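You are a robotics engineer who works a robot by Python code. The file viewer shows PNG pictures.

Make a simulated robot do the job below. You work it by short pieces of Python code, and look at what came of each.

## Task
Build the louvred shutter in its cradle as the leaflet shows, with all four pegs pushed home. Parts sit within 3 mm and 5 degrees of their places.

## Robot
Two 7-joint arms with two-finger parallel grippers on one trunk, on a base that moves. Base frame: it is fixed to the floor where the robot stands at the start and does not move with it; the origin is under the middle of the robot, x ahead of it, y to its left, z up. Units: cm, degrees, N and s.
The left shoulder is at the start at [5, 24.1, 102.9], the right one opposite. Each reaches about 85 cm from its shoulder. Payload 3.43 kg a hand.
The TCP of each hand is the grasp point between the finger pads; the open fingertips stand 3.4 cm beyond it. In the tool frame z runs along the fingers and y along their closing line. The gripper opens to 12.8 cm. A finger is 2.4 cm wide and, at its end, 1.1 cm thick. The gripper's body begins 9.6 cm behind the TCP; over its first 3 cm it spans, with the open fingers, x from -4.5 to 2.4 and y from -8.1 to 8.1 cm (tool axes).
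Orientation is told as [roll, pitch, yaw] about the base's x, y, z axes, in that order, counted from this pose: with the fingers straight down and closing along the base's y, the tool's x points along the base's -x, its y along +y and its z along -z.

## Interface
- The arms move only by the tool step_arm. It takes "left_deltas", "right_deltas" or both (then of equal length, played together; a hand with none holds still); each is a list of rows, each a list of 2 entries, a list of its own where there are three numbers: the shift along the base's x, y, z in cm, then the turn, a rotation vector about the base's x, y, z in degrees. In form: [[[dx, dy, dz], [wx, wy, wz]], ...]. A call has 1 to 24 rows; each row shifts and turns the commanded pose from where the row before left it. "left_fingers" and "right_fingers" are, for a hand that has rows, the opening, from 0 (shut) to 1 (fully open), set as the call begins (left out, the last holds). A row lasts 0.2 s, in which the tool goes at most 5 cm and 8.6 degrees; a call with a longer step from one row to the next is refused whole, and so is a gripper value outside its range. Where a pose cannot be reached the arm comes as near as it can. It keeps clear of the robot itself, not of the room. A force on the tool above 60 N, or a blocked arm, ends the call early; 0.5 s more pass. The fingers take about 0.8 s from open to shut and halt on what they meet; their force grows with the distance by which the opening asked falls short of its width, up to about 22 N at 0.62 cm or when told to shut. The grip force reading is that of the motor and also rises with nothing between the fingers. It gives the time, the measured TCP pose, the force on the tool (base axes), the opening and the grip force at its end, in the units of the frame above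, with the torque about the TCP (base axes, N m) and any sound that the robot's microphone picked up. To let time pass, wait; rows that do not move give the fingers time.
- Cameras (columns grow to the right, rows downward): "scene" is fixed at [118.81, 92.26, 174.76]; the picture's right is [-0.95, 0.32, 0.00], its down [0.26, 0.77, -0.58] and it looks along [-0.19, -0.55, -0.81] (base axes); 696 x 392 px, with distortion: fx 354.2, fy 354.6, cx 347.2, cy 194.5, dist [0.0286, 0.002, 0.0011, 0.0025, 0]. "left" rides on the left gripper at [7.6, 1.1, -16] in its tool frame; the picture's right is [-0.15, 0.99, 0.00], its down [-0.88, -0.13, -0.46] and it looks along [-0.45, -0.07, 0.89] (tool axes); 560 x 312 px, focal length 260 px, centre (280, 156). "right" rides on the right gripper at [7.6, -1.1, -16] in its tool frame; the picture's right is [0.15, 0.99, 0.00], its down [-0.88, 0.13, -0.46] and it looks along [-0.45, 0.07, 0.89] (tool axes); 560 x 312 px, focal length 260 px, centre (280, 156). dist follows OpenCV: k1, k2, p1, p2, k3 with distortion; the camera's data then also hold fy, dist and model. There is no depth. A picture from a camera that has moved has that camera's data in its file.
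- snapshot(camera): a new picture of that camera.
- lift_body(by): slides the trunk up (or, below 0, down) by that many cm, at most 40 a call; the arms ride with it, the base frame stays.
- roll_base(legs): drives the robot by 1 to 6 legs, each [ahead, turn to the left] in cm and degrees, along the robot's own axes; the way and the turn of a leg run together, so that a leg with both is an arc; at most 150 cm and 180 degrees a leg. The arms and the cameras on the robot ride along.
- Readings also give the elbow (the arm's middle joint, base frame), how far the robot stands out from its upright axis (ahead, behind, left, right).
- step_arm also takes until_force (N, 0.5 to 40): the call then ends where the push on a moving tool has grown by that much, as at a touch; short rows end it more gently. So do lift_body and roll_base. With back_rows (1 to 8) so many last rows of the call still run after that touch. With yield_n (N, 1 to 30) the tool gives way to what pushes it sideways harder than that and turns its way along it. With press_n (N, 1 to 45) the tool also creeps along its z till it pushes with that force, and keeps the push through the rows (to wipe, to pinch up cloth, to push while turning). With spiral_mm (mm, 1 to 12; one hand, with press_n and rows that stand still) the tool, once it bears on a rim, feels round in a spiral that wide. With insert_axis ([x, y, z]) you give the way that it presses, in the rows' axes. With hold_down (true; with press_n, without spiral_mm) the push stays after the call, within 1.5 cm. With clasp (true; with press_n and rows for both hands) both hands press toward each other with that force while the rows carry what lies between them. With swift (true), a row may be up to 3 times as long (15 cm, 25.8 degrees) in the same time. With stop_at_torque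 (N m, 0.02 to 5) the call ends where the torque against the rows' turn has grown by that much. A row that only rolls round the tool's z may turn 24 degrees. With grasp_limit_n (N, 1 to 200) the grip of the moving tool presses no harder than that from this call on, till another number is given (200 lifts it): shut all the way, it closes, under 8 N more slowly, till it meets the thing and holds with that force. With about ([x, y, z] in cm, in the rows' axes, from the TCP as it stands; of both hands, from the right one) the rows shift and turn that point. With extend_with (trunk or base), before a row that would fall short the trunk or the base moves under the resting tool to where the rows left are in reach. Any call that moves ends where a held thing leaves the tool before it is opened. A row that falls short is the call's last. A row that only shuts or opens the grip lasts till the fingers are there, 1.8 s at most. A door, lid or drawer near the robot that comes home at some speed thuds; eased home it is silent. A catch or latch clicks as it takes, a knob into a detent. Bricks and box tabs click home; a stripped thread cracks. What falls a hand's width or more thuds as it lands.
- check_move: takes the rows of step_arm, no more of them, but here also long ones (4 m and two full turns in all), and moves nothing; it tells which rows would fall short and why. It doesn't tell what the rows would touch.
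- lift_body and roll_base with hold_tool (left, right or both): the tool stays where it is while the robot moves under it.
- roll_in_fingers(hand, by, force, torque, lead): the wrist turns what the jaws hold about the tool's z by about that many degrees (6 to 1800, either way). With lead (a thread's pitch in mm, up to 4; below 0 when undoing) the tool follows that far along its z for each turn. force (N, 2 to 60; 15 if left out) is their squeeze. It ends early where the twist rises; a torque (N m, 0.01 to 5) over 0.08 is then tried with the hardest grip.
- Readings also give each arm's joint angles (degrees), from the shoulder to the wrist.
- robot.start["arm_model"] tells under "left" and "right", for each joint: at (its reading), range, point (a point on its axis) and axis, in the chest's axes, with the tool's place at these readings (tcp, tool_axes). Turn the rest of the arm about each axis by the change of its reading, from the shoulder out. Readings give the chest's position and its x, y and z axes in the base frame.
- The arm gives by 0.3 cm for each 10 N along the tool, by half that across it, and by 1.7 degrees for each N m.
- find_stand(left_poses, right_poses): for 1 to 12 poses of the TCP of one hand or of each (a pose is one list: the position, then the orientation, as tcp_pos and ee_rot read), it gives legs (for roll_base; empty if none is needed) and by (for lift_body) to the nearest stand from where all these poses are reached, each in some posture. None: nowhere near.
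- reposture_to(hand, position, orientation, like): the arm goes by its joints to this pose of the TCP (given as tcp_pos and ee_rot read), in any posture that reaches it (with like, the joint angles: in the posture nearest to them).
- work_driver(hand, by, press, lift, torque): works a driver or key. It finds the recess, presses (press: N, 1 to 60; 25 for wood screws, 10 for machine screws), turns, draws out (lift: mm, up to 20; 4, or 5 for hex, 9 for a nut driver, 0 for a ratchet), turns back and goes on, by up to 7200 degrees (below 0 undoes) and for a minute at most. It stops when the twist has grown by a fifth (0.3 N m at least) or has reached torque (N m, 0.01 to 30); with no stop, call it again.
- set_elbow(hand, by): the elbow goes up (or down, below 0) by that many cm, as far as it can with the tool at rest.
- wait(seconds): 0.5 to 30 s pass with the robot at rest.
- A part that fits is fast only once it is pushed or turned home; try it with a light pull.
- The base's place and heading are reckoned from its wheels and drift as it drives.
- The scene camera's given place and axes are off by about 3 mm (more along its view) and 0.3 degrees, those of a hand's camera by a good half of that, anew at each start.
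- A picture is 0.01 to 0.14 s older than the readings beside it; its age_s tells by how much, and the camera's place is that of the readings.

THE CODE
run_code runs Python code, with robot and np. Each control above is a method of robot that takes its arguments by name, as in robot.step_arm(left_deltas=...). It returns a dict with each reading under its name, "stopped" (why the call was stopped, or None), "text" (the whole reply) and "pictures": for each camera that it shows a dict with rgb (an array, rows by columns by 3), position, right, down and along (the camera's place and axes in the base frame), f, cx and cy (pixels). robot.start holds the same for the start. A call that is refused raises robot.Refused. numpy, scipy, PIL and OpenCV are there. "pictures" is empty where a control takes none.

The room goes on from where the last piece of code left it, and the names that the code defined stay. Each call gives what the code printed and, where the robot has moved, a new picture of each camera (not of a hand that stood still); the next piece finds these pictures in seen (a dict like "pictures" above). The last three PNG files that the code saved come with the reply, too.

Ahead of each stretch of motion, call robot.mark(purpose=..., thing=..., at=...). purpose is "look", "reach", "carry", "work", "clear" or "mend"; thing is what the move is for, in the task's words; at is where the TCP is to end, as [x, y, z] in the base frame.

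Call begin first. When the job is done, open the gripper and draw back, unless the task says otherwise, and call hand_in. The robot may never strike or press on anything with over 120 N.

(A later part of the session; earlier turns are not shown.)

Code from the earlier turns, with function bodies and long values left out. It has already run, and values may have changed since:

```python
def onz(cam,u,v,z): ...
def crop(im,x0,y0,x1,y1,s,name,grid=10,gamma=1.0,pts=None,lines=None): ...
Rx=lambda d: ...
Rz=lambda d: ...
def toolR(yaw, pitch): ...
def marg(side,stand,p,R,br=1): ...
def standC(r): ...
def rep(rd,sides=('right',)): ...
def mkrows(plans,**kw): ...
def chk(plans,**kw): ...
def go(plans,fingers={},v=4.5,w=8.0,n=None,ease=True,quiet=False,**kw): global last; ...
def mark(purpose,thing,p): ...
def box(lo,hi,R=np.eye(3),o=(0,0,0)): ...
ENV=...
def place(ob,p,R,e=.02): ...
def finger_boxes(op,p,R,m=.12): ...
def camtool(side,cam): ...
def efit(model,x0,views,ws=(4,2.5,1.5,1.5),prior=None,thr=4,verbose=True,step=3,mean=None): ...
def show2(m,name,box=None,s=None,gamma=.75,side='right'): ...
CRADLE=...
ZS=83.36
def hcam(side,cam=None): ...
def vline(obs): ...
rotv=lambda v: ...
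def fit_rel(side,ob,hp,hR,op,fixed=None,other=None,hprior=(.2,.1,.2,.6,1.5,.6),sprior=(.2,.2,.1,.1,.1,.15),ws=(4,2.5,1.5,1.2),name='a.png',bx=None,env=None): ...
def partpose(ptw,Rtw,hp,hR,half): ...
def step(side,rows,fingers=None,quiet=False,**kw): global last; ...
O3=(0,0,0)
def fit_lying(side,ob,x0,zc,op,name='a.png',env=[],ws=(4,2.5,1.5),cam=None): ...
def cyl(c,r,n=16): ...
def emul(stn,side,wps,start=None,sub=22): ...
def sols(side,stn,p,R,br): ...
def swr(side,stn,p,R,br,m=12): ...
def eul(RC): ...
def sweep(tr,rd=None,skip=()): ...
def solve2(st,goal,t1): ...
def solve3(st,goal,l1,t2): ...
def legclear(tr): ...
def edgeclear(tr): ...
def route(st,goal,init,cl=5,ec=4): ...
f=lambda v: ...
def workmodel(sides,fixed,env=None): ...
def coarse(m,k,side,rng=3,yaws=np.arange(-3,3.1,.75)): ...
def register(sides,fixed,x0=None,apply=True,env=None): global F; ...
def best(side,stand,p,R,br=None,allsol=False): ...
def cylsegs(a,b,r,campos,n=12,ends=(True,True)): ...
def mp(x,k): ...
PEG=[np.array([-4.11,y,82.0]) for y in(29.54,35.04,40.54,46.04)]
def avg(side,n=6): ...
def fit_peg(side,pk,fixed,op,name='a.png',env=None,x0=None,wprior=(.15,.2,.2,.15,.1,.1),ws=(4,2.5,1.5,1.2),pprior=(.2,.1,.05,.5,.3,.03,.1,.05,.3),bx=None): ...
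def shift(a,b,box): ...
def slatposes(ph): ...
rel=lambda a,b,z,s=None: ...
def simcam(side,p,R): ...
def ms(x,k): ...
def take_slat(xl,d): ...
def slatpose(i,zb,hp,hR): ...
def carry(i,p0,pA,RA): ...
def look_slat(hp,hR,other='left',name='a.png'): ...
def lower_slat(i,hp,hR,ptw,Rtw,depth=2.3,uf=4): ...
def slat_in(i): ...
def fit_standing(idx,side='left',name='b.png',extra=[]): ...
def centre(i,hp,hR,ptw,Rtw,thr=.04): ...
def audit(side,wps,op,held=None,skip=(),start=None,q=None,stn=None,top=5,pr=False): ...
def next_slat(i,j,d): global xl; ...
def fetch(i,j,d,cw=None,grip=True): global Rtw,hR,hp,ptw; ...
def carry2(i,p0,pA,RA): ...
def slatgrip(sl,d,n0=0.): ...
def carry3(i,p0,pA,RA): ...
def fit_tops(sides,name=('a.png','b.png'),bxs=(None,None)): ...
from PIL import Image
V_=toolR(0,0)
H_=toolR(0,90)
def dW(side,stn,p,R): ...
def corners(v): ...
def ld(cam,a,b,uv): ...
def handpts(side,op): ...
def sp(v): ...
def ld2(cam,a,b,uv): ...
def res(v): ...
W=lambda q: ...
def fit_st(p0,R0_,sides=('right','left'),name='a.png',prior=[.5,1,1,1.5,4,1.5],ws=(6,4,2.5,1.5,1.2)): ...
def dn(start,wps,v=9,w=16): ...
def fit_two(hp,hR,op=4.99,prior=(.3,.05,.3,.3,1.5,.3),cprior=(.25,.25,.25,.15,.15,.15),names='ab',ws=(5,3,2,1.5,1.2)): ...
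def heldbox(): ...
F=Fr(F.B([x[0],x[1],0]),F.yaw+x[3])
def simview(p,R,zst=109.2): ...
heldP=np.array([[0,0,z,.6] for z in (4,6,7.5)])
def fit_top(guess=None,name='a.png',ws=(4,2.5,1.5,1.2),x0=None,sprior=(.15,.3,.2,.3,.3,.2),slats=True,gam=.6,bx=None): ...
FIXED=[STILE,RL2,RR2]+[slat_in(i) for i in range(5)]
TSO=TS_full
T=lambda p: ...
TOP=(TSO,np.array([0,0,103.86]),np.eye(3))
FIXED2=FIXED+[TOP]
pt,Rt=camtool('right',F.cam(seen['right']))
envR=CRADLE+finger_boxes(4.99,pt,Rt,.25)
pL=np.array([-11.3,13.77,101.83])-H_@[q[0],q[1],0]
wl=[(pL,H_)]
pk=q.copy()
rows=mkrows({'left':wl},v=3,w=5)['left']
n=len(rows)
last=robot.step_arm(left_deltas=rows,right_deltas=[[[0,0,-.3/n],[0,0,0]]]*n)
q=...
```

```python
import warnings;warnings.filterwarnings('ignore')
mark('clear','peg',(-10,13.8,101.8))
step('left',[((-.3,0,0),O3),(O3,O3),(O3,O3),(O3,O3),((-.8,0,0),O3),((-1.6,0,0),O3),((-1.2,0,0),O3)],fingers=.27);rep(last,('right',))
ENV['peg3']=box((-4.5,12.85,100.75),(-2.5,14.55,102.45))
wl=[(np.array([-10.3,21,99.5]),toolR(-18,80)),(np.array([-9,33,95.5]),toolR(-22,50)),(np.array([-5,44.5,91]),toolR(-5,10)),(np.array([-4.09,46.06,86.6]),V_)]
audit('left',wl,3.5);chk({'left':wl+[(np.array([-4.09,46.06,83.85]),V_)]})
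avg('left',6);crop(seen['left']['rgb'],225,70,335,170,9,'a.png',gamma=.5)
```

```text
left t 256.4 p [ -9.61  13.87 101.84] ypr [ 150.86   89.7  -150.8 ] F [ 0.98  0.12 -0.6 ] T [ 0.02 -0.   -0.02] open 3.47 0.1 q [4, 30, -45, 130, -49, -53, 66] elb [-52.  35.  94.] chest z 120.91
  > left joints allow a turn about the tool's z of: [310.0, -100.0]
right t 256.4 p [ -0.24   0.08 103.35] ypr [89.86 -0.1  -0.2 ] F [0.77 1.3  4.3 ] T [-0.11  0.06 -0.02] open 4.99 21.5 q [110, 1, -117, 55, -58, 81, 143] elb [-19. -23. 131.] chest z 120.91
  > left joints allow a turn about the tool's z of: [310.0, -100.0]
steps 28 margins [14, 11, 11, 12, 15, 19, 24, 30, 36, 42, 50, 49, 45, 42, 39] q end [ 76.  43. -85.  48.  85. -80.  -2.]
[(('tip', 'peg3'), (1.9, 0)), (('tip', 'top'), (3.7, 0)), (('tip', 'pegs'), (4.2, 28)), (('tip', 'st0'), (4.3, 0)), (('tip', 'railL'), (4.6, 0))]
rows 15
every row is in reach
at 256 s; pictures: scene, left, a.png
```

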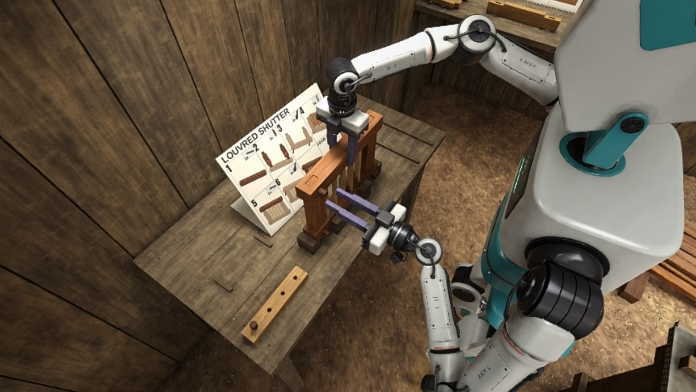

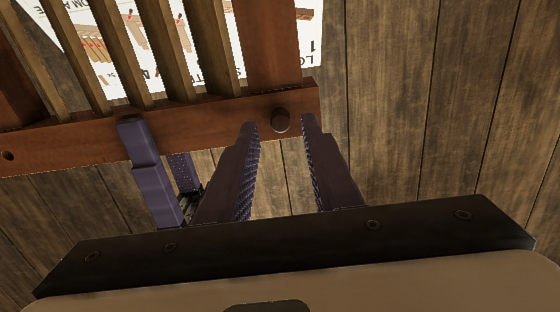

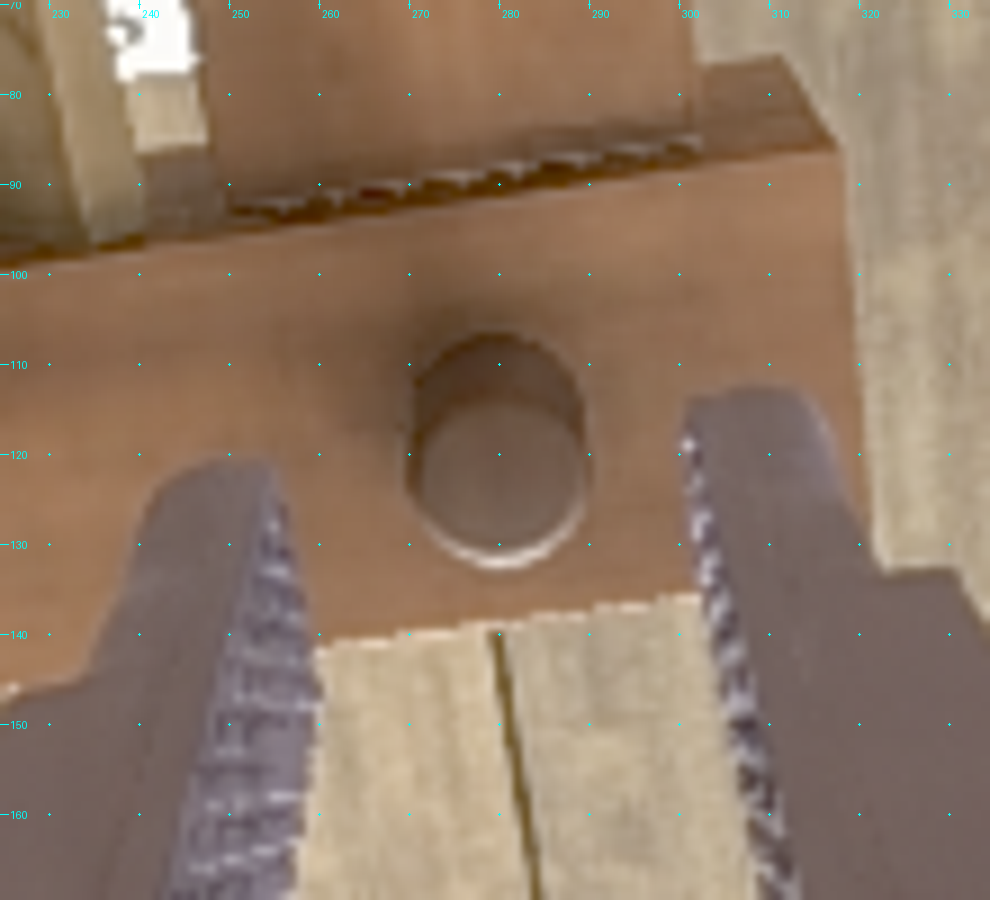

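```python
P4=np.array([-4.09,46.06,83.85])
back=[(np.array([-7,41,93.]),toolR(-10,22)),(np.array([-11,27,97.5]),toolR(-22,68)),(np.array([-13.5,6,100.5]),toolR(-14,90)),(np.array([-12.5,-9,101.6]),toolR(-4,90)),(np.array([-11.4,-13.6,101.85]),H_)]
seq=wl+[(P4,V_),(P4+[0,0,4.3],V_)]+back+[(np.array([-6,-13.6,101.85]),H_)]
print(emul(standC(last),'left',seq))
ENV['rfing']=box((-4.3,-1.3,99.8),(4.3,1.3,113));ENV['rbody']=box((-6.8,-2.6,112.8),(6.8,4.6,119))
audit('left',back,1.7,held=heldP,start=(P4+[0,0,4.3],V_),q=[90,39,-120,57,108,-64,7],skip=('pegs','table'),pr=True)
```

```text
every row is in reach
0 [-4.09 46.06 88.15] [ 0. -0.  0.] [  94.   41. -124.   50.  114.  -69.   -3.] [-32.  43. 122.]
2 [-4.89 44.91 89.58] [-2.  6. -0.] [ 102.   47. -129.   65.  112.  -61.    1.] [-35.  45. 124.]
4 [-5.88 43.3  91.28] [-6. 13. -0.] [ 102.   57. -120.   79.  100.  -59.    6.] [-39.  48. 124.]
6 [-6.77 41.52 92.69] [-9. 20. -0.] [ 108.   63. -126.   90.   96.  -50.    9.] [-42.  49. 125.]
8 [-7.57 39.6  93.73] [-11.  28.  -1.] [ 114.   68. -132.  100.   90.  -42.   13.] [-45.  50. 125.]
10 [-8.3  37.62 94.59] [-13.  35.  -1.] [  96.   76. -110.  107.   79.  -41.   16.] [-49.  51. 121.]
12 [-8.98 35.51 95.34] [-14.  43.  -2.] [  94.   80. -110.  114.   71.  -33.   21.] [-51.  52. 121.]
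14 [-9.62 33.22 96.01] [-16.  51.  -2.] [  84.   83. -104.  119.   58.  -25.   29.] [-53.  52. 120.]
16 [-10.24  30.68  96.66] [-18.  58.  -2.] [ 63.  85. -86. 123.  35. -18.  46.] [-54.  52. 119.]
18 [-10.9   27.53  97.38] [-20.  66.  -1.] [ 45.  84. -73. 127.  -3. -18.  78.] [-54.  52. 118.]
20 [-11.6   23.72  98.14] [-21.  72.   1.] [ 51.  80. -85. 131. -28. -27.  99.] [-52.  51. 116.]
22 [-12.23  19.87  98.78] [-20.  76.   2.] [  62.   74. -102.  135.  -36.  -41.  105.] [-49.  51. 116.]
24 [-12.77  16.    99.33] [-20.  80.   2.] [ 48.  66. -90. 137. -38. -50.  99.] [-47.  49. 111.]
26 [-13.19  12.1   99.83] [-19.  84.   3.] [ 43.  57. -89. 136. -42. -59.  94.] [-45.  47. 107.]
28 [-13.45   8.19 100.28] [-18.  87.   4.] [ 41.  47. -90. 134. -46. -67.  90.] [-42.  44. 104.]
30 [-13.48   4.26 100.66] [-17.  89.   5.] [ 39.  36. -89. 131. -49. -73.  86.] [-40.  39. 100.]
32 [-13.33   0.32 100.98] [-16.  90.   6.] [ 35.  26. -87. 126. -51. -77.  80.] [-39.  34.  97.]
34 [-13.05  -3.61 101.26] [-8. 90.  0.] [ 30.  15. -83. 120. -54. -79.  74.] [-40.  29.  95.]
36 [-12.67  -7.53 101.51] [-5. 90.  0.] [ 33.   6. -86. 112. -54. -85.  74.] [-38.  24.  95.]
38 [-12.01 -11.42 101.74] [-2. 90.  0.] [ 35.  -4. -88. 103. -54. -89.  75.] [-36.  19.  96.]
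40 [-11.4  -13.6  101.85] [ 0. 90.  0.] [ 36.  -9. -88.  96. -54. -91.  76.] [-36.  16.  96.]
steps 40 margins [38, 43, 44, 50, 44, 37, 30, 25, 21, 17, 13, 9, 7, 8, 10, 13, 18, 24, 29, 19, 14] q end [ 36.  -9. -88.  96. -54. -91.  76.]
[(('held', 'top'), (0.8, 40)), (('held', 'rfing'), (1.1, 32)), (('held', 'peg3'), (2.2, 25)), (('held', 'tenR'), (2.6, 40)), (('held', 'railR'), (2.7, 40))]
at 256 s; pictures: scene
```

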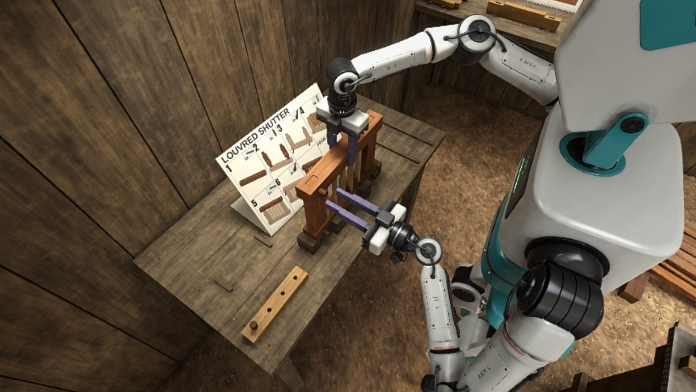

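```python
mark('reach','peg',P4)
go({'left':wl})
avg('left',4);c=hcam('left')
def m(x,k): return c,np.array(cylsegs(PEG[3]+[x[0],x[1],0],PEG[3]+[x[0],x[1],-2],.85,c['position'],n=16)),[box((-.58,-.58,-2),(.58,.58,-.05),Rz(t),PEG[3]+[x[0],x[1],0]) for t in(0,30,60)]
x=efit(m,np.zeros(2),[dict(side='left')],prior=[.5,.5],ws=(4,2.5,1.5),step=1,thr=2);print(x)
show2(m(x,0),'a.png',side='left',box=[235,90,335,160],gamma=.6)
```

```text
left t 259.9 p [-4.1  45.98 86.76] ypr [-0.04 -0.3  -0.2 ] F [ 0.01  0.5  -0.2 ] T [-0.02  0.03 -0.05] open 3.47 0.0 q [69, 42, -67, 48, 73, -86, -3] elb [-34.  42. 113.] chest z 121.09
  > left joints allow a turn about the tool's z of: [170.0, -180.0]
n,medres [(35, 0.24)]
[0.18 0.11]
at 260 s; pictures: scene, left, a.png
```

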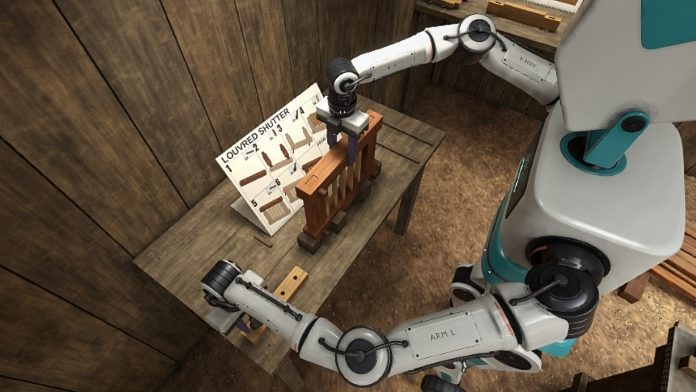

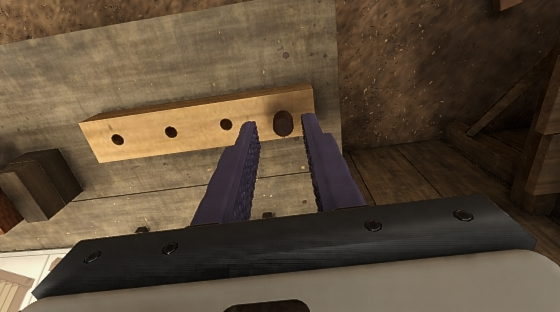

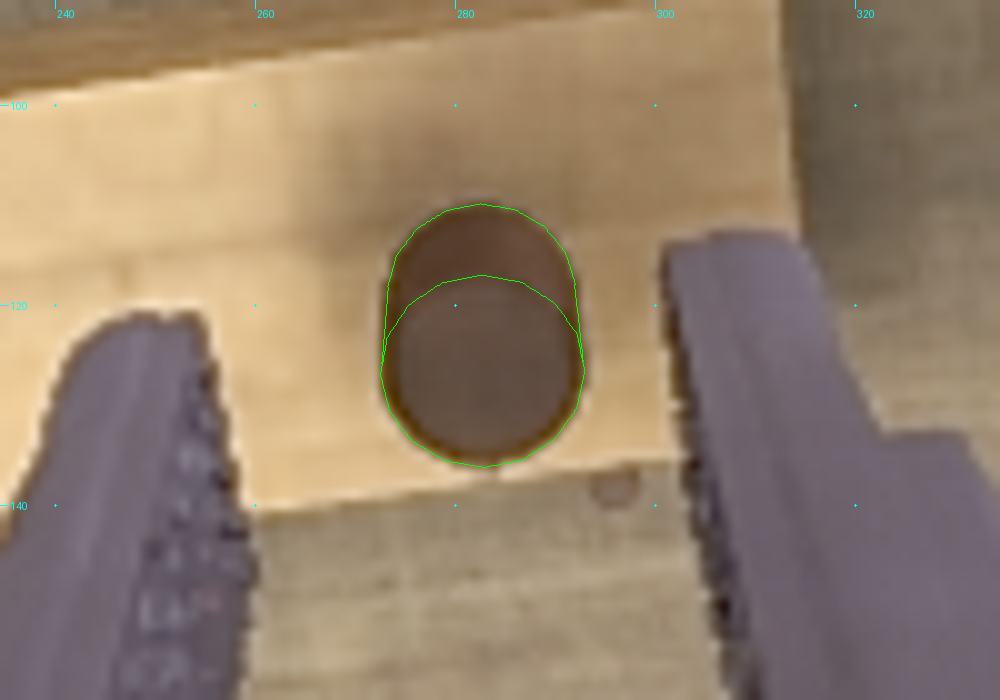

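```python
go({'left':[(np.array([-3.98,46.15,83.95]),V_)]},v=1.6,quiet=True)
step('left',[(O3,O3)],fingers=0)
if 1.5<last['left_opening']<1.8:
    mark('carry','peg',(-6.3,-13.7,101.6))
    step('left',[((0,0,1.2),O3),((0,0,1.9),O3),((0,0,1.2),O3)])
back=[(np.array([-7,41,92.]),toolR(-10,22)),(np.array([-11,27,94.5]),toolR(-22,68)),(np.array([-13.5,6,96]),toolR(-14,90)),(np.array([-13,-9,99.5]),toolR(-4,90)),(np.array([-11.5,-13.6,101.85]),H_)]
audit('left',back,1.7,held=heldP,skip=('pegs',),top=7);chk({'left':back+[(np.array([-6,-13.6,101.85]),H_)]})
```

```text
left t 261.5 p [-3.82 46.19 83.68] ypr [-0.24  0.1  -0.1 ] F [0.34 0.75 0.1 ] T [-0.02 -0.02  0.01] open 1.68 22.4 q [67, 40, -67, 44, 72, -82, -5] elb [-33.  42. 112.] chest z 121.09
  > left joints allow a turn about the tool's z of: [160.0, -180.0]
left t 262.5 p [-4.   46.08 88.05] ypr [-0.14  0.1  -0.1 ] F [ 0.02 -0.14  0.  ] T [-0.01 -0.   -0.01] open 1.68 21.6 q [70, 42, -66, 49, 72, -88, -3] elb [-34.  43. 114.] chest z 121.09
  > left joints allow a turn about the tool's z of: [170.0, -180.0]
steps 40 margins [38, 44, 45, 52, 45, 37, 31, 27, 23, 20, 17, 15, 14, 15, 18, 21, 25, 30, 28, 19, 14] q end [  7. -16. -67.  96. -78. -63.  64.]
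[(('held', 'top'), (0.9, 40)), (('held', 'rfing'), (2.6, 32)), (('held', 'railR'), (2.7, 39)), (('held', 'tenR'), (2.7, 40)), (('held', 'railL'), (3.1, 22)), (('held', 'st4'), (3.1, 35)), (('held', 'st3'), (3.4, 33))]
rows 21
every row is in reach
at 263 s; pictures: scene, left
```

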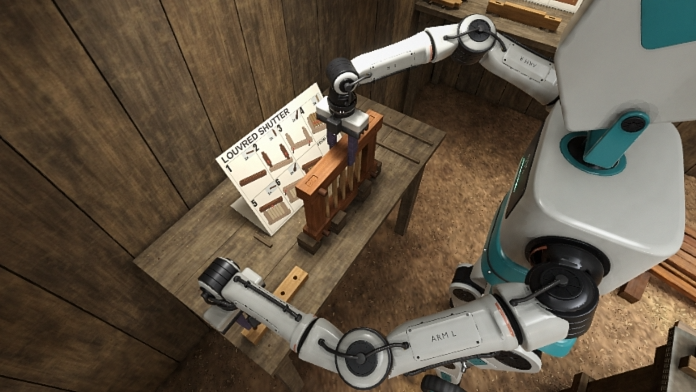

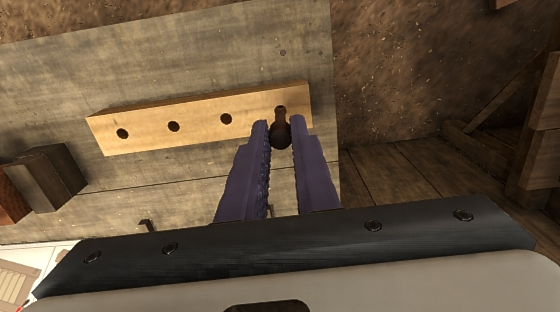

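```python
go({'left':back},v=3.9,w=7);rep(last,('right',))
for s in('left','right'): avg(s,8)
pt,Rt=camtool('right',F.cam(seen['right']));envR=CRADLE+finger_boxes(4.99,pt,Rt,.25)
q,ptw,Rtw,tip,ax=fit_peg('left',pk+[0,0,-.05,0,0,0,0,0,0],FIXED2,1.68,x0=[-.1,.1,.25,0,0,0],env=envR,pprior=(.2,.05,.12,.5,.3,.02,.03,.02,.05))
```

```text
left t 268.5 p [-11.45 -13.62 101.91] ypr [ 59.46  89.6  -59.6 ] F [-0.53  0.29 -0.1 ] T [-0.01  0.01  0.  ] open 1.68 22.4 q [28, -10, -82, 96, -60, -84, 72] elb [-39.  15.  94.] chest z 120.73
  > left joints allow a turn about the tool's z of: [220.0, -20.0]
right t 268.5 p [ -0.25   0.07 103.34] ypr [89.86 -0.1  -0.2 ] F [ 0.85 -0.54  4.9 ] T [ 0.04  0.11 -0.03] open 4.99 21.6 q [110, 1, -117, 54, -58, 81, 143] elb [-20. -23. 130.] chest z 120.73
  > left joints allow a turn about the tool's z of: [220.0, -20.0]
n,medres [(978, 0.25)]
work [ 0.08 -0.08  0.36  0.18 -0.07 -0.06] peg [ 0.03 -0.02  1.77 -0.17  0.13  0.85  1.95  0.49  3.75]
sd [0.02 0.01 0.   0.05 0.02 0.08 0.05 0.01 0.11 0.38 0.24 0.01 0.03 0.02 0.05]
tool [-11.49 -13.69 101.57] tip [ -4.02 -13.74 101.53] axis deg [-0.13 -0.04]
at 268 s; pictures: scene, left, a.png
```

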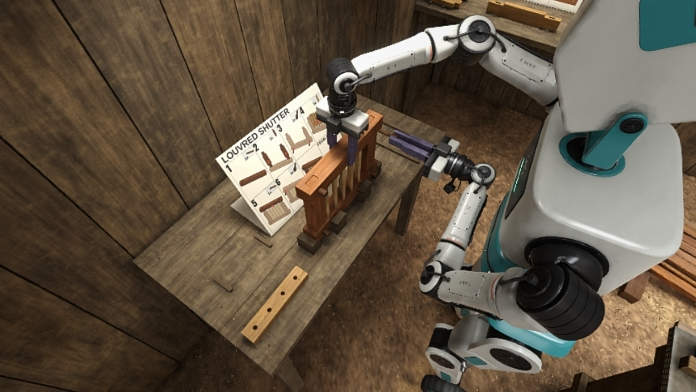

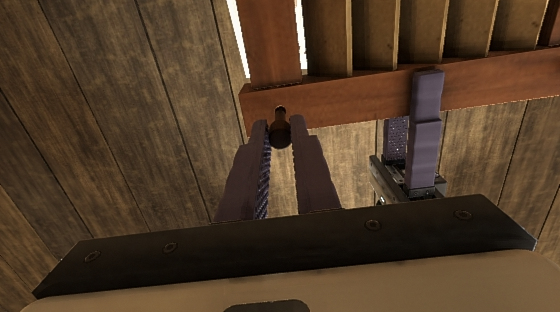

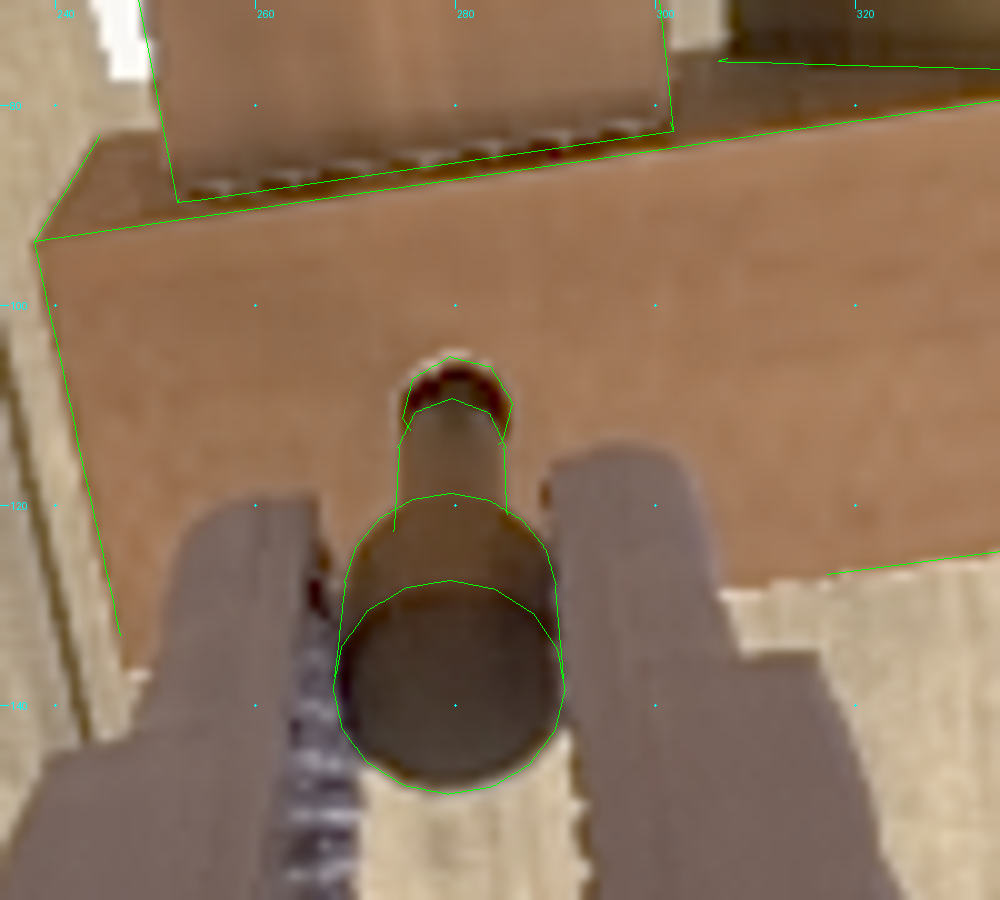

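```python
pk2=q.copy()
mark('work','peg',(-6.3,-13.7,101.6))
step('left',[((.6,.04,.08),O3),((.55,0,0),O3)]+[((.25,0,0),O3)]*3+[((.5,0,0),O3)]*6+[((.25,0,0),O3)]*4,until_force=10)
rep(last,('right',))
for s in('left','right'): avg(s,8)
q,ptw,Rtw,tip,ax=fit_peg('left',pk2,FIXED2,1.68,x0=[.15,-.08,.36,.3,0,0],env=envR,pprior=(.05,.05,.1,.3,.3,.03,.05,.03,.1),bx=[225,70,335,170])
```

```text
left t 272.0 p [ -6.07 -13.66 101.95] ypr [ 93.26  89.7  -93.5 ] F [-7.82 -1.87  0.6 ] T [ 0.01 -0.03 -0.03] open 1.68 22.2 q [32, -11, -77, 89, -56, -78, 75] elb [-37.  15.  96.] chest z 120.73
  > left joints allow a turn about the tool's z of: [230.0, -40.0]
right t 272.0 p [  0.02   0.12 103.34] ypr [90.46 -0.2   0.  ] F [6.65 3.29 2.8 ] T [-0.14  0.14  0.32] open 4.99 22.2 q [109, 1, -117, 54, -59, 82, 142] elb [-19. -23. 130.] chest z 120.73
  > left joints allow a turn about the tool's z of: [230.0, -40.0]
n,medres [(1054, 0.22)]
work [ 0.11  0.02  0.33  0.32  0.13 -0.11] peg [ 0.05 -0.04  1.81 -0.16  0.12  0.85  1.95  0.49  3.75]
sd [0.02 0.01 0.   0.04 0.02 0.07 0.03 0.01 0.08 0.3  0.3  0.01 0.05 0.03 0.1 ]
tool [ -6.1  -13.67 101.66] tip [  1.4  -13.74 101.61] axis deg [-0.25  0.07]
at 272 s; pictures: scene, left, a.png
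```

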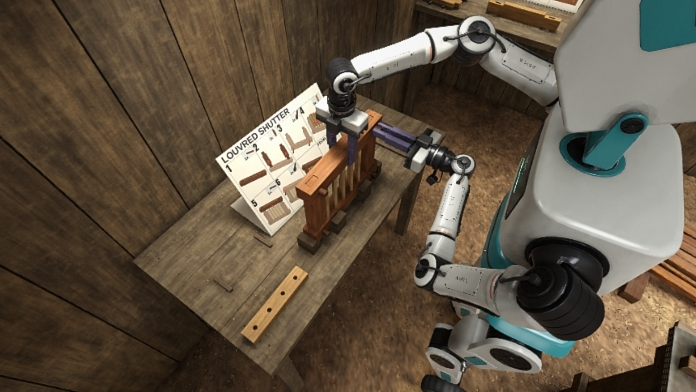

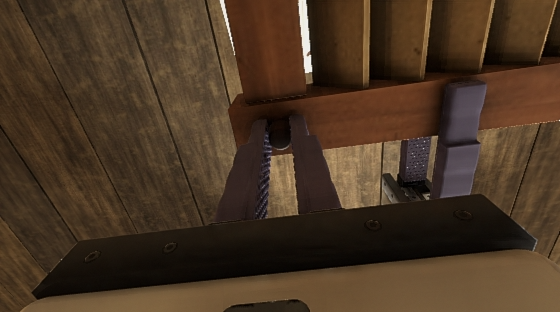

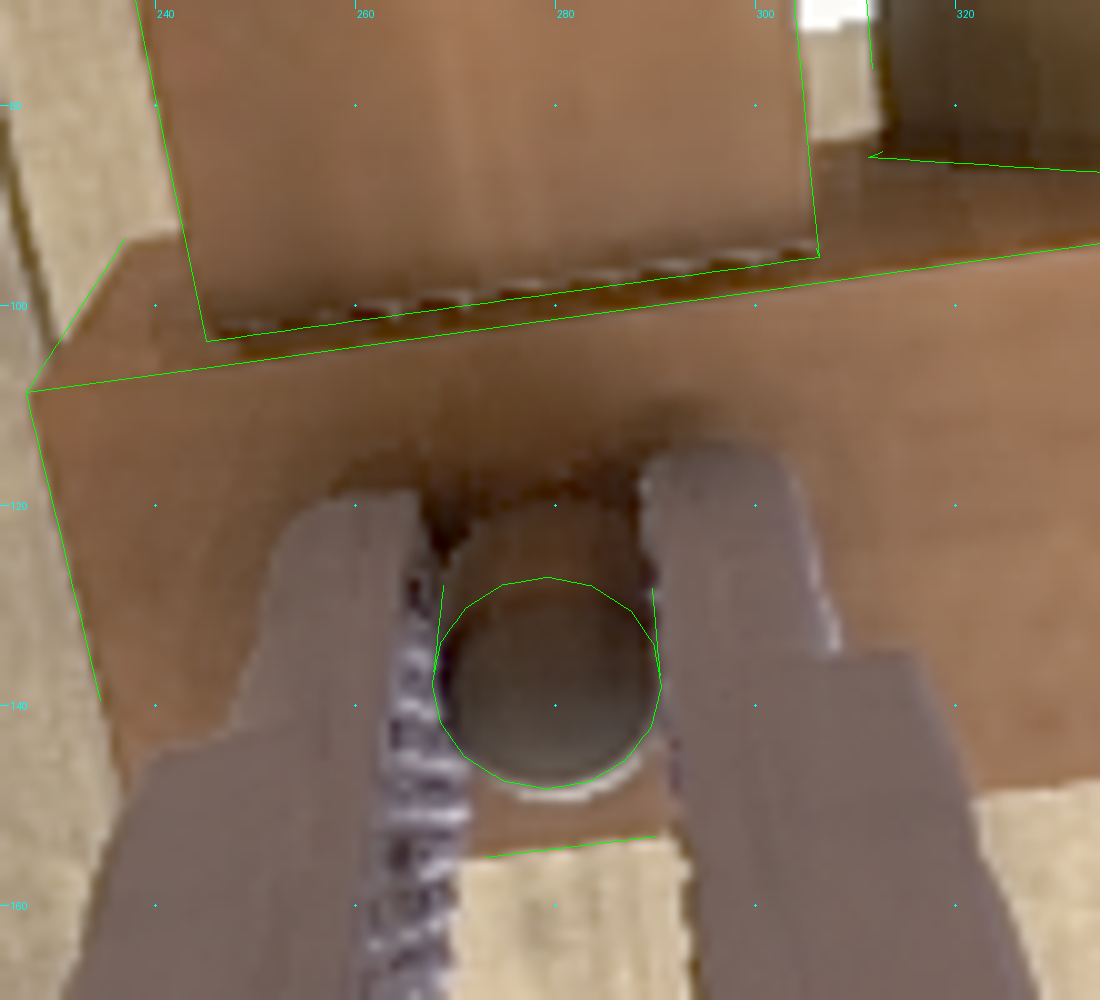

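```python
mark('clear','peg',(-10,-13.7,101.9))
step('left',[((-.25,0,0),O3),(O3,O3),(O3,O3),(O3,O3),((-.8,0,0),O3),((-1.6,0,0),O3),((-1.4,0,0),O3)],fingers=.3);rep(last,('right',))
avg('left',6);crop(seen['left']['rgb'],225,70,335,170,9,'a.png',gamma=.5)
ENV['peg4']=box((-4.5,-14.55,100.75),(-2.5,-12.85,102.45))
for p,R in [((-17,-3,96),toolR(0,68)),((-16,0,95),toolR(-10,68)),((-15,8,95),toolR(-20,68)),((-18,2,94),toolR(-15,70))]:
    print(p,round(marg('left',standC(last),np.array(p),R)),end=' ');chk({'left':[(np.array(p,float),R)]})
```

```text
left t 273.9 p [ -9.63 -13.54 101.91] ypr [-29.24  89.7   29.  ] F [ 0.4   0.83 -0.2 ] T [-0.02  0.   -0.01] open 3.86 0.1 q [30, -10, -80, 94, -58, -82, 72] elb [-38.  15.  95.] chest z 120.95
  > left joints allow a turn about the tool's z of: [220.0, -20.0]
right t 273.9 p [ -0.06   0.19 103.38] ypr [89.96  0.1  -0.2 ] F [0.97 0.26 5.  ] T [-0.    0.06  0.09] open 4.99 21.8 q [110, 1, -117, 55, -59, 81, 143] elb [-19. -23. 130.] chest z 120.95
  > left joints allow a turn about the tool's z of: [220.0, -20.0]
(-17, -3, 96) 21 rows 5
every row is in reach
(-16, 0, 95) 14 rows 5
every row is in reach
(-15, 8, 95) 7 rows 7
every row is in reach
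(-18, 2, 94) 10 rows 6
every row is in reach
at 274 s; pictures: scene, left, a.png
```

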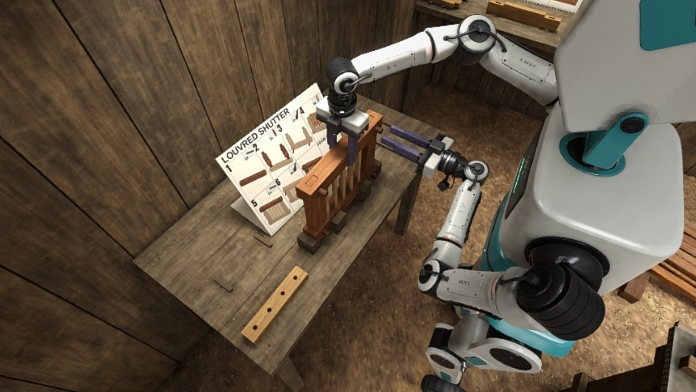

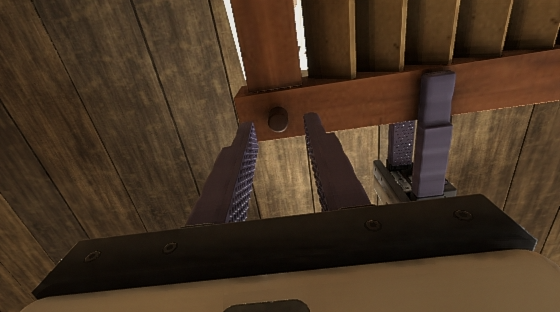

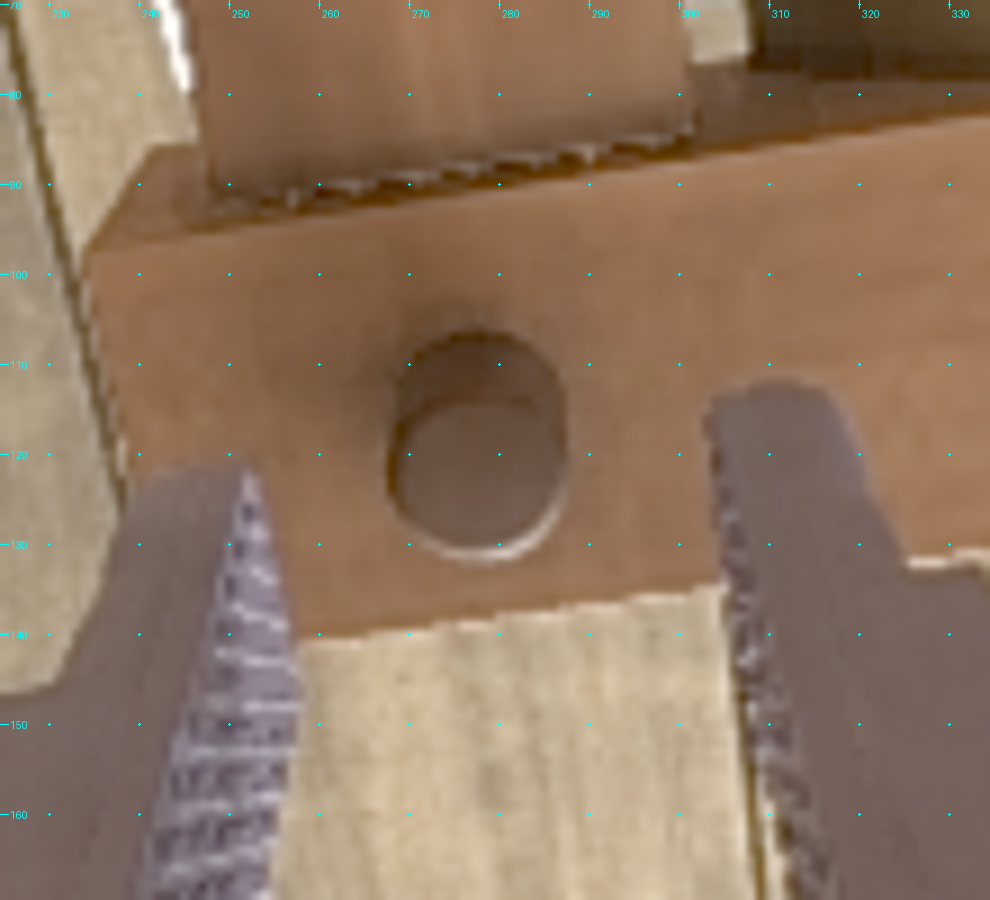

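```python
ENV.pop('rfing');ENV.pop('rbody')
mark('clear','top stile',(-11,-9,114))
step('right',[((0,0,.2),O3),(O3,O3),(O3,O3),(O3,O3),((0,0,1.2),O3),((0,0,2.4),O3),((0,0,2.0),O3)],fingers=.62)
wl=[(np.array([-13,-10.5,100.3]),toolR(0,83)),(np.array([-17,-3,96.]),toolR(0,68))]
wr=[(np.array([-3,-2,112.]),toolR(90,0)),(np.array([-11,-9,113.]),toolR(90,0))]
audit('left',wl,6);a1=audit.min;audit('right',wr,8);chk({'left':wl,'right':wr})
if min(a1,audit.min)>1 and not last['stopped']:
    go({'left':wl,'right':wr},{'left':.5},v=3.5,w=7)
for s in('left','right','scene'): avg(s,8)
Image.fromarray((255*(np.rot90(seen['left']['rgb'][0:230,80:480],2).clip(0,255)/255)**.65).astype(np.uint8)).resize((1400,805),Image.LANCZOS).save('a.png')
crop(seen['scene']['rgb'],200,70,420,270,5,'b.png',gamma=.65,grid=0)
```

```text
right t 275.8 p [ -0.12   0.09 108.77] ypr [89.96 -0.2   0.1 ] F [ 0.27 -0.47 -0.1 ] T [-0.02 -0.02  0.04] open 7.86 0.0 q [113, 0, -115, 50, -56, 88, 141] elb [-20. -22. 133.] chest z 120.95
  > right joints allow a turn about the tool's z of: [30.0, -310.0]
steps 9 margins [14, 17, 21, 24, 22, 21] q end [ 25.   8. -80. 123. -40. -97.  64.]
[(('tip', 'peg4'), (2.6, 0)), (('tip', 'top'), (3.7, 0)), (('tip', 'railR'), (4.7, 0)), (('tip', 'st4'), (4.9, 0)), (('tip', 'tenR'), (5.6, 0))]
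steps 10 margins [24, 26, 26, 24, 22, 21] q end [ 130.   25. -114.   94.  -55.   84.  156.]
[(('tip', 'top'), (2.0, 0)), (('tip', 'st2'), (4.7, 0)), (('tip', 'st1'), (4.9, 0)), (('tip', 'st3'), (5.1, 0)), (('fing', 'top'), (5.7, 0))]
rows 5
every row is in reach
left t 278.2 p [-17.2   -3.04  95.99] ypr [ 0.36 68.3   0.  ] F [ 0.95  0.4  -0.2 ] T [-0.03 -0.    0.01] open 6.34 0.1 q [20, 7, -78, 123, -43, -94, 61] elb [-43.  24.  92.] chest z 120.93
right t 278.2 p [-11.07  -8.96 113.09] ypr [89.96  0.   -0.2 ] F [0.  0.  0.9] T [0. 0. 0.] open 7.86 0.1 q [129, 25, -113, 94, -55, 84, 156] elb [-24. -35. 139.] chest z 120.93
  > left joints allow a turn about the tool's z of: [290.0, 0.0]
  > right joints allow a turn about the tool's z of: [30.0, -340.0]
at 278 s; pictures: scene, right, left, a.png, b.png
```

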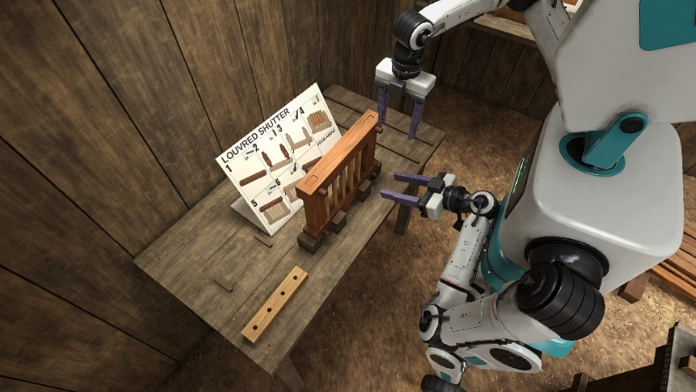

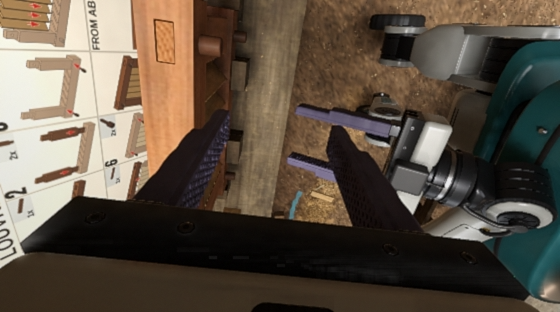

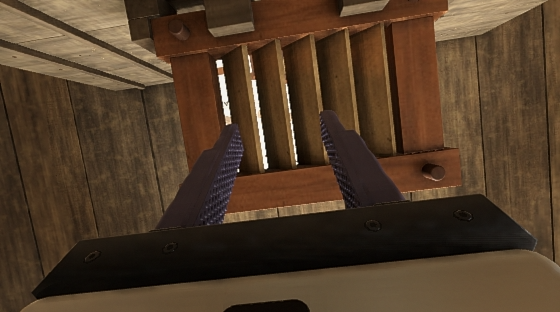

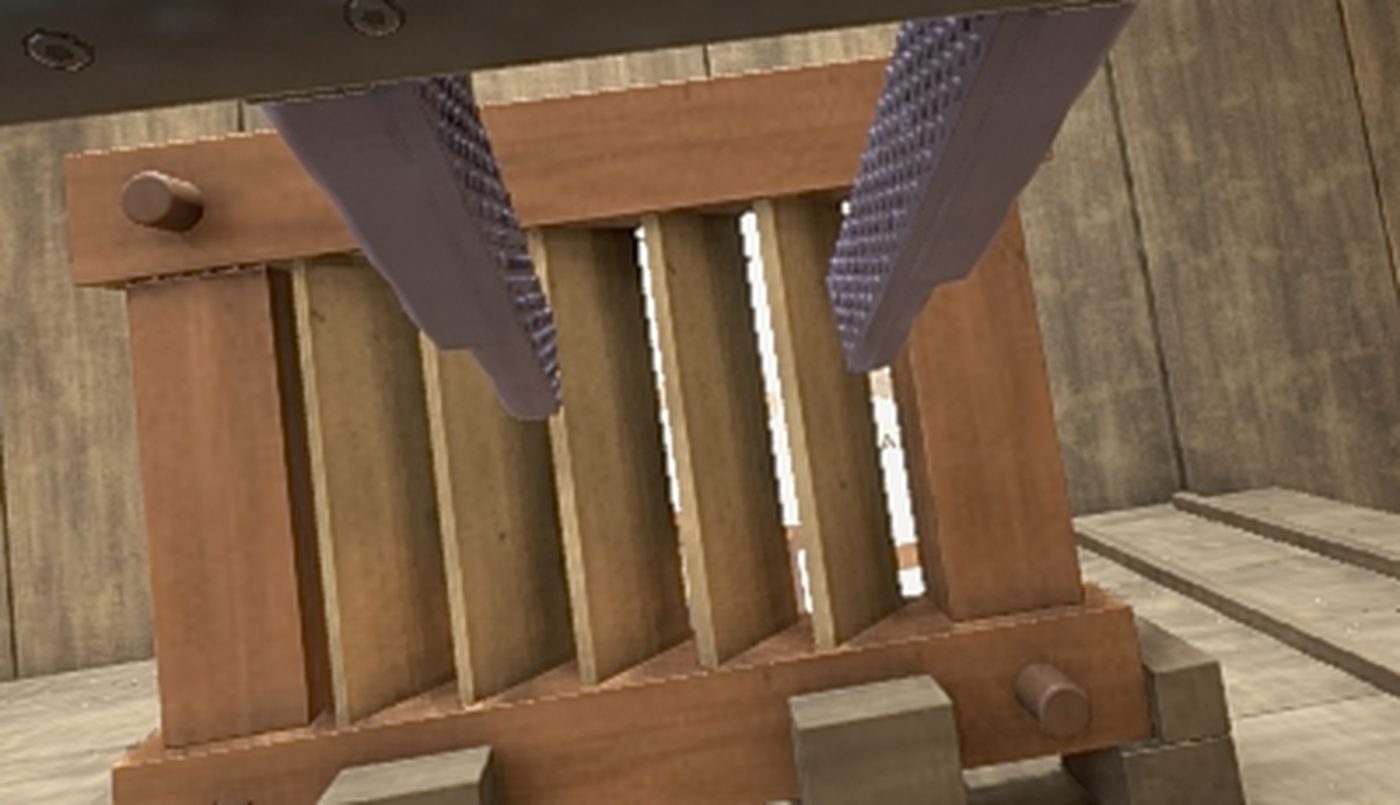

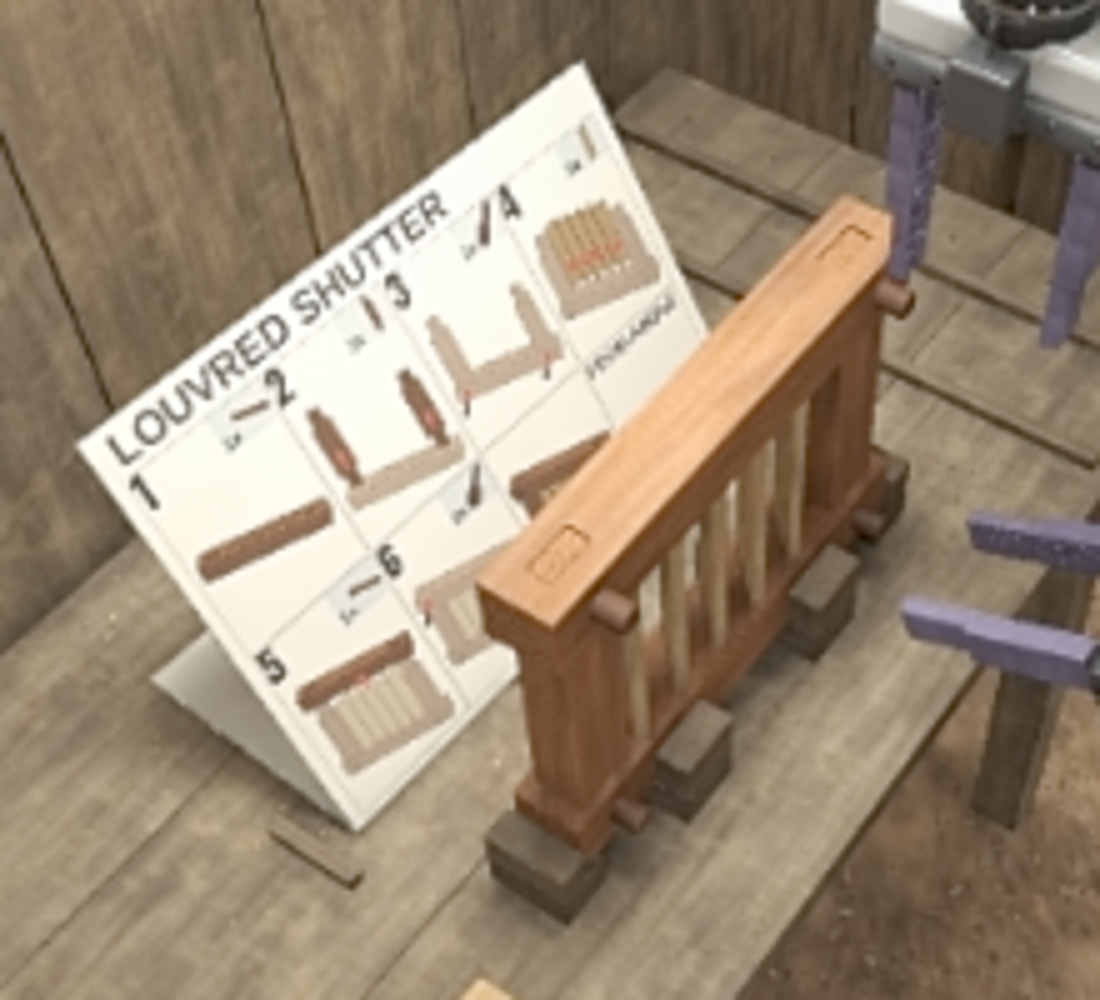

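```python
def pegsegs(y,z,dx,cpos):
    return cylsegs(np.array([-4.5+dx,y,z]),np.array([-2.52+min(dx,0),y,z]),.85,cpos,n=16)
def pegbox(y,z,dx): return [box((0,-.58,-.58),(1.95,.58,.58),Rx(t),(-4.48+dx,y,z)) for t in(0,30,60)]
PG={'upper left':(13.7,101.61),'upper right':(-13.7,101.61),'lower left':(13.7,81.11),'lower right':(-13.7,81.11)}
for side,names in(('left',['upper left','lower right']),('right',['upper right','lower right'])):
    pb=sum([pegbox(*PG[k],0) for k in PG],[])
    m=workmodel([side],FIXED2,CRADLE+pb)
    x=efit(m,np.zeros(6),[dict(side=side)],prior=[1,1,.5,1,1,1],ws=(5,3,2,1.5,1.2),step=2);print(side,'work',x)
    cam,S,B=m(x,0);Rw=rotv([x[4],x[5],x[3]]);piv=np.array([0,0,ZS]);T=lambda p:piv+(np.array(p)-piv)@Rw.T+x[:3];cp=piv+Rw.T@(cam['position']-piv-x[:3]);SS=[S]
    for k in names:
        def mp(v,_): return cam,T(np.array(pegsegs(*PG[k],v[0],cp))),[(T(c_),Rw@R_,h_) for c_,R_,h_ in pegbox(*PG[k],v[0])]+B[-4:]
        v=efit(mp,np.zeros(1),[dict(side=side)],prior=[1],ws=(3,2,1.5),step=1,thr=2,verbose=False);print('  ',k,'head offset (negative = stands out)',v,efit.sd);SS.append(mp(v,0)[1])
    show2((cam,np.concatenate(SS),B),'a.png' if side=='left' else 'b.png',side=side,gamma=.6)
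cs2=dict(F.cam(seen['scene']))
def mS(x,k):
    S=[];B=[]
    for o,p,R in FIXED2:
        a,b=place(o,p+x[:3],R);S.append(a);B+=b
    for kk in PG: S.append(np.array(pegsegs(*PG[kk],0,cs2['position']))+x[:3]);B+=[(c_+x[:3],R_,h_) for c_,R_,h_ in pegbox(*PG[kk],0)]
    return cs2,np.concatenate(S),B+[(c_+x[:3],R_,h_) for c_,R_,h_ in CRADLE]
x0=np.r_[(onz(cs2,311.2,180.3,103.86)-[0,13.7,103.86])[:2],0]
x=efit(mS,x0,[dict(side=None)],prior=[2,2,1],ws=(3,2,1.5,1.2),step=1.5);print(x)
show2(mS(x,0),'c.png',side=None,gamma=.55,box=[290,180,360,255],s=12)
```

```text
n,medres [(1493, 0.24)]
left work [-0.05  0.02  0.27  0.06  0.02 -0.07]
   upper left head offset (negative = stands out) [-0.01] [0.06]
   lower right head offset (negative = stands out) [-0.17] [0.07]
n,medres [(534, 0.23)]
right work [-0.08  0.23 -0.02 -0.12  0.06  0.19]
   upper right head offset (negative = stands out) [-0.01] [0.02]
   lower right head offset (negative = stands out) [0.] [1.]
n,medres [(750, 0.37)]
[0.78 0.46 0.76]
at 278 s; pictures: a.png, b.png, c.png
```

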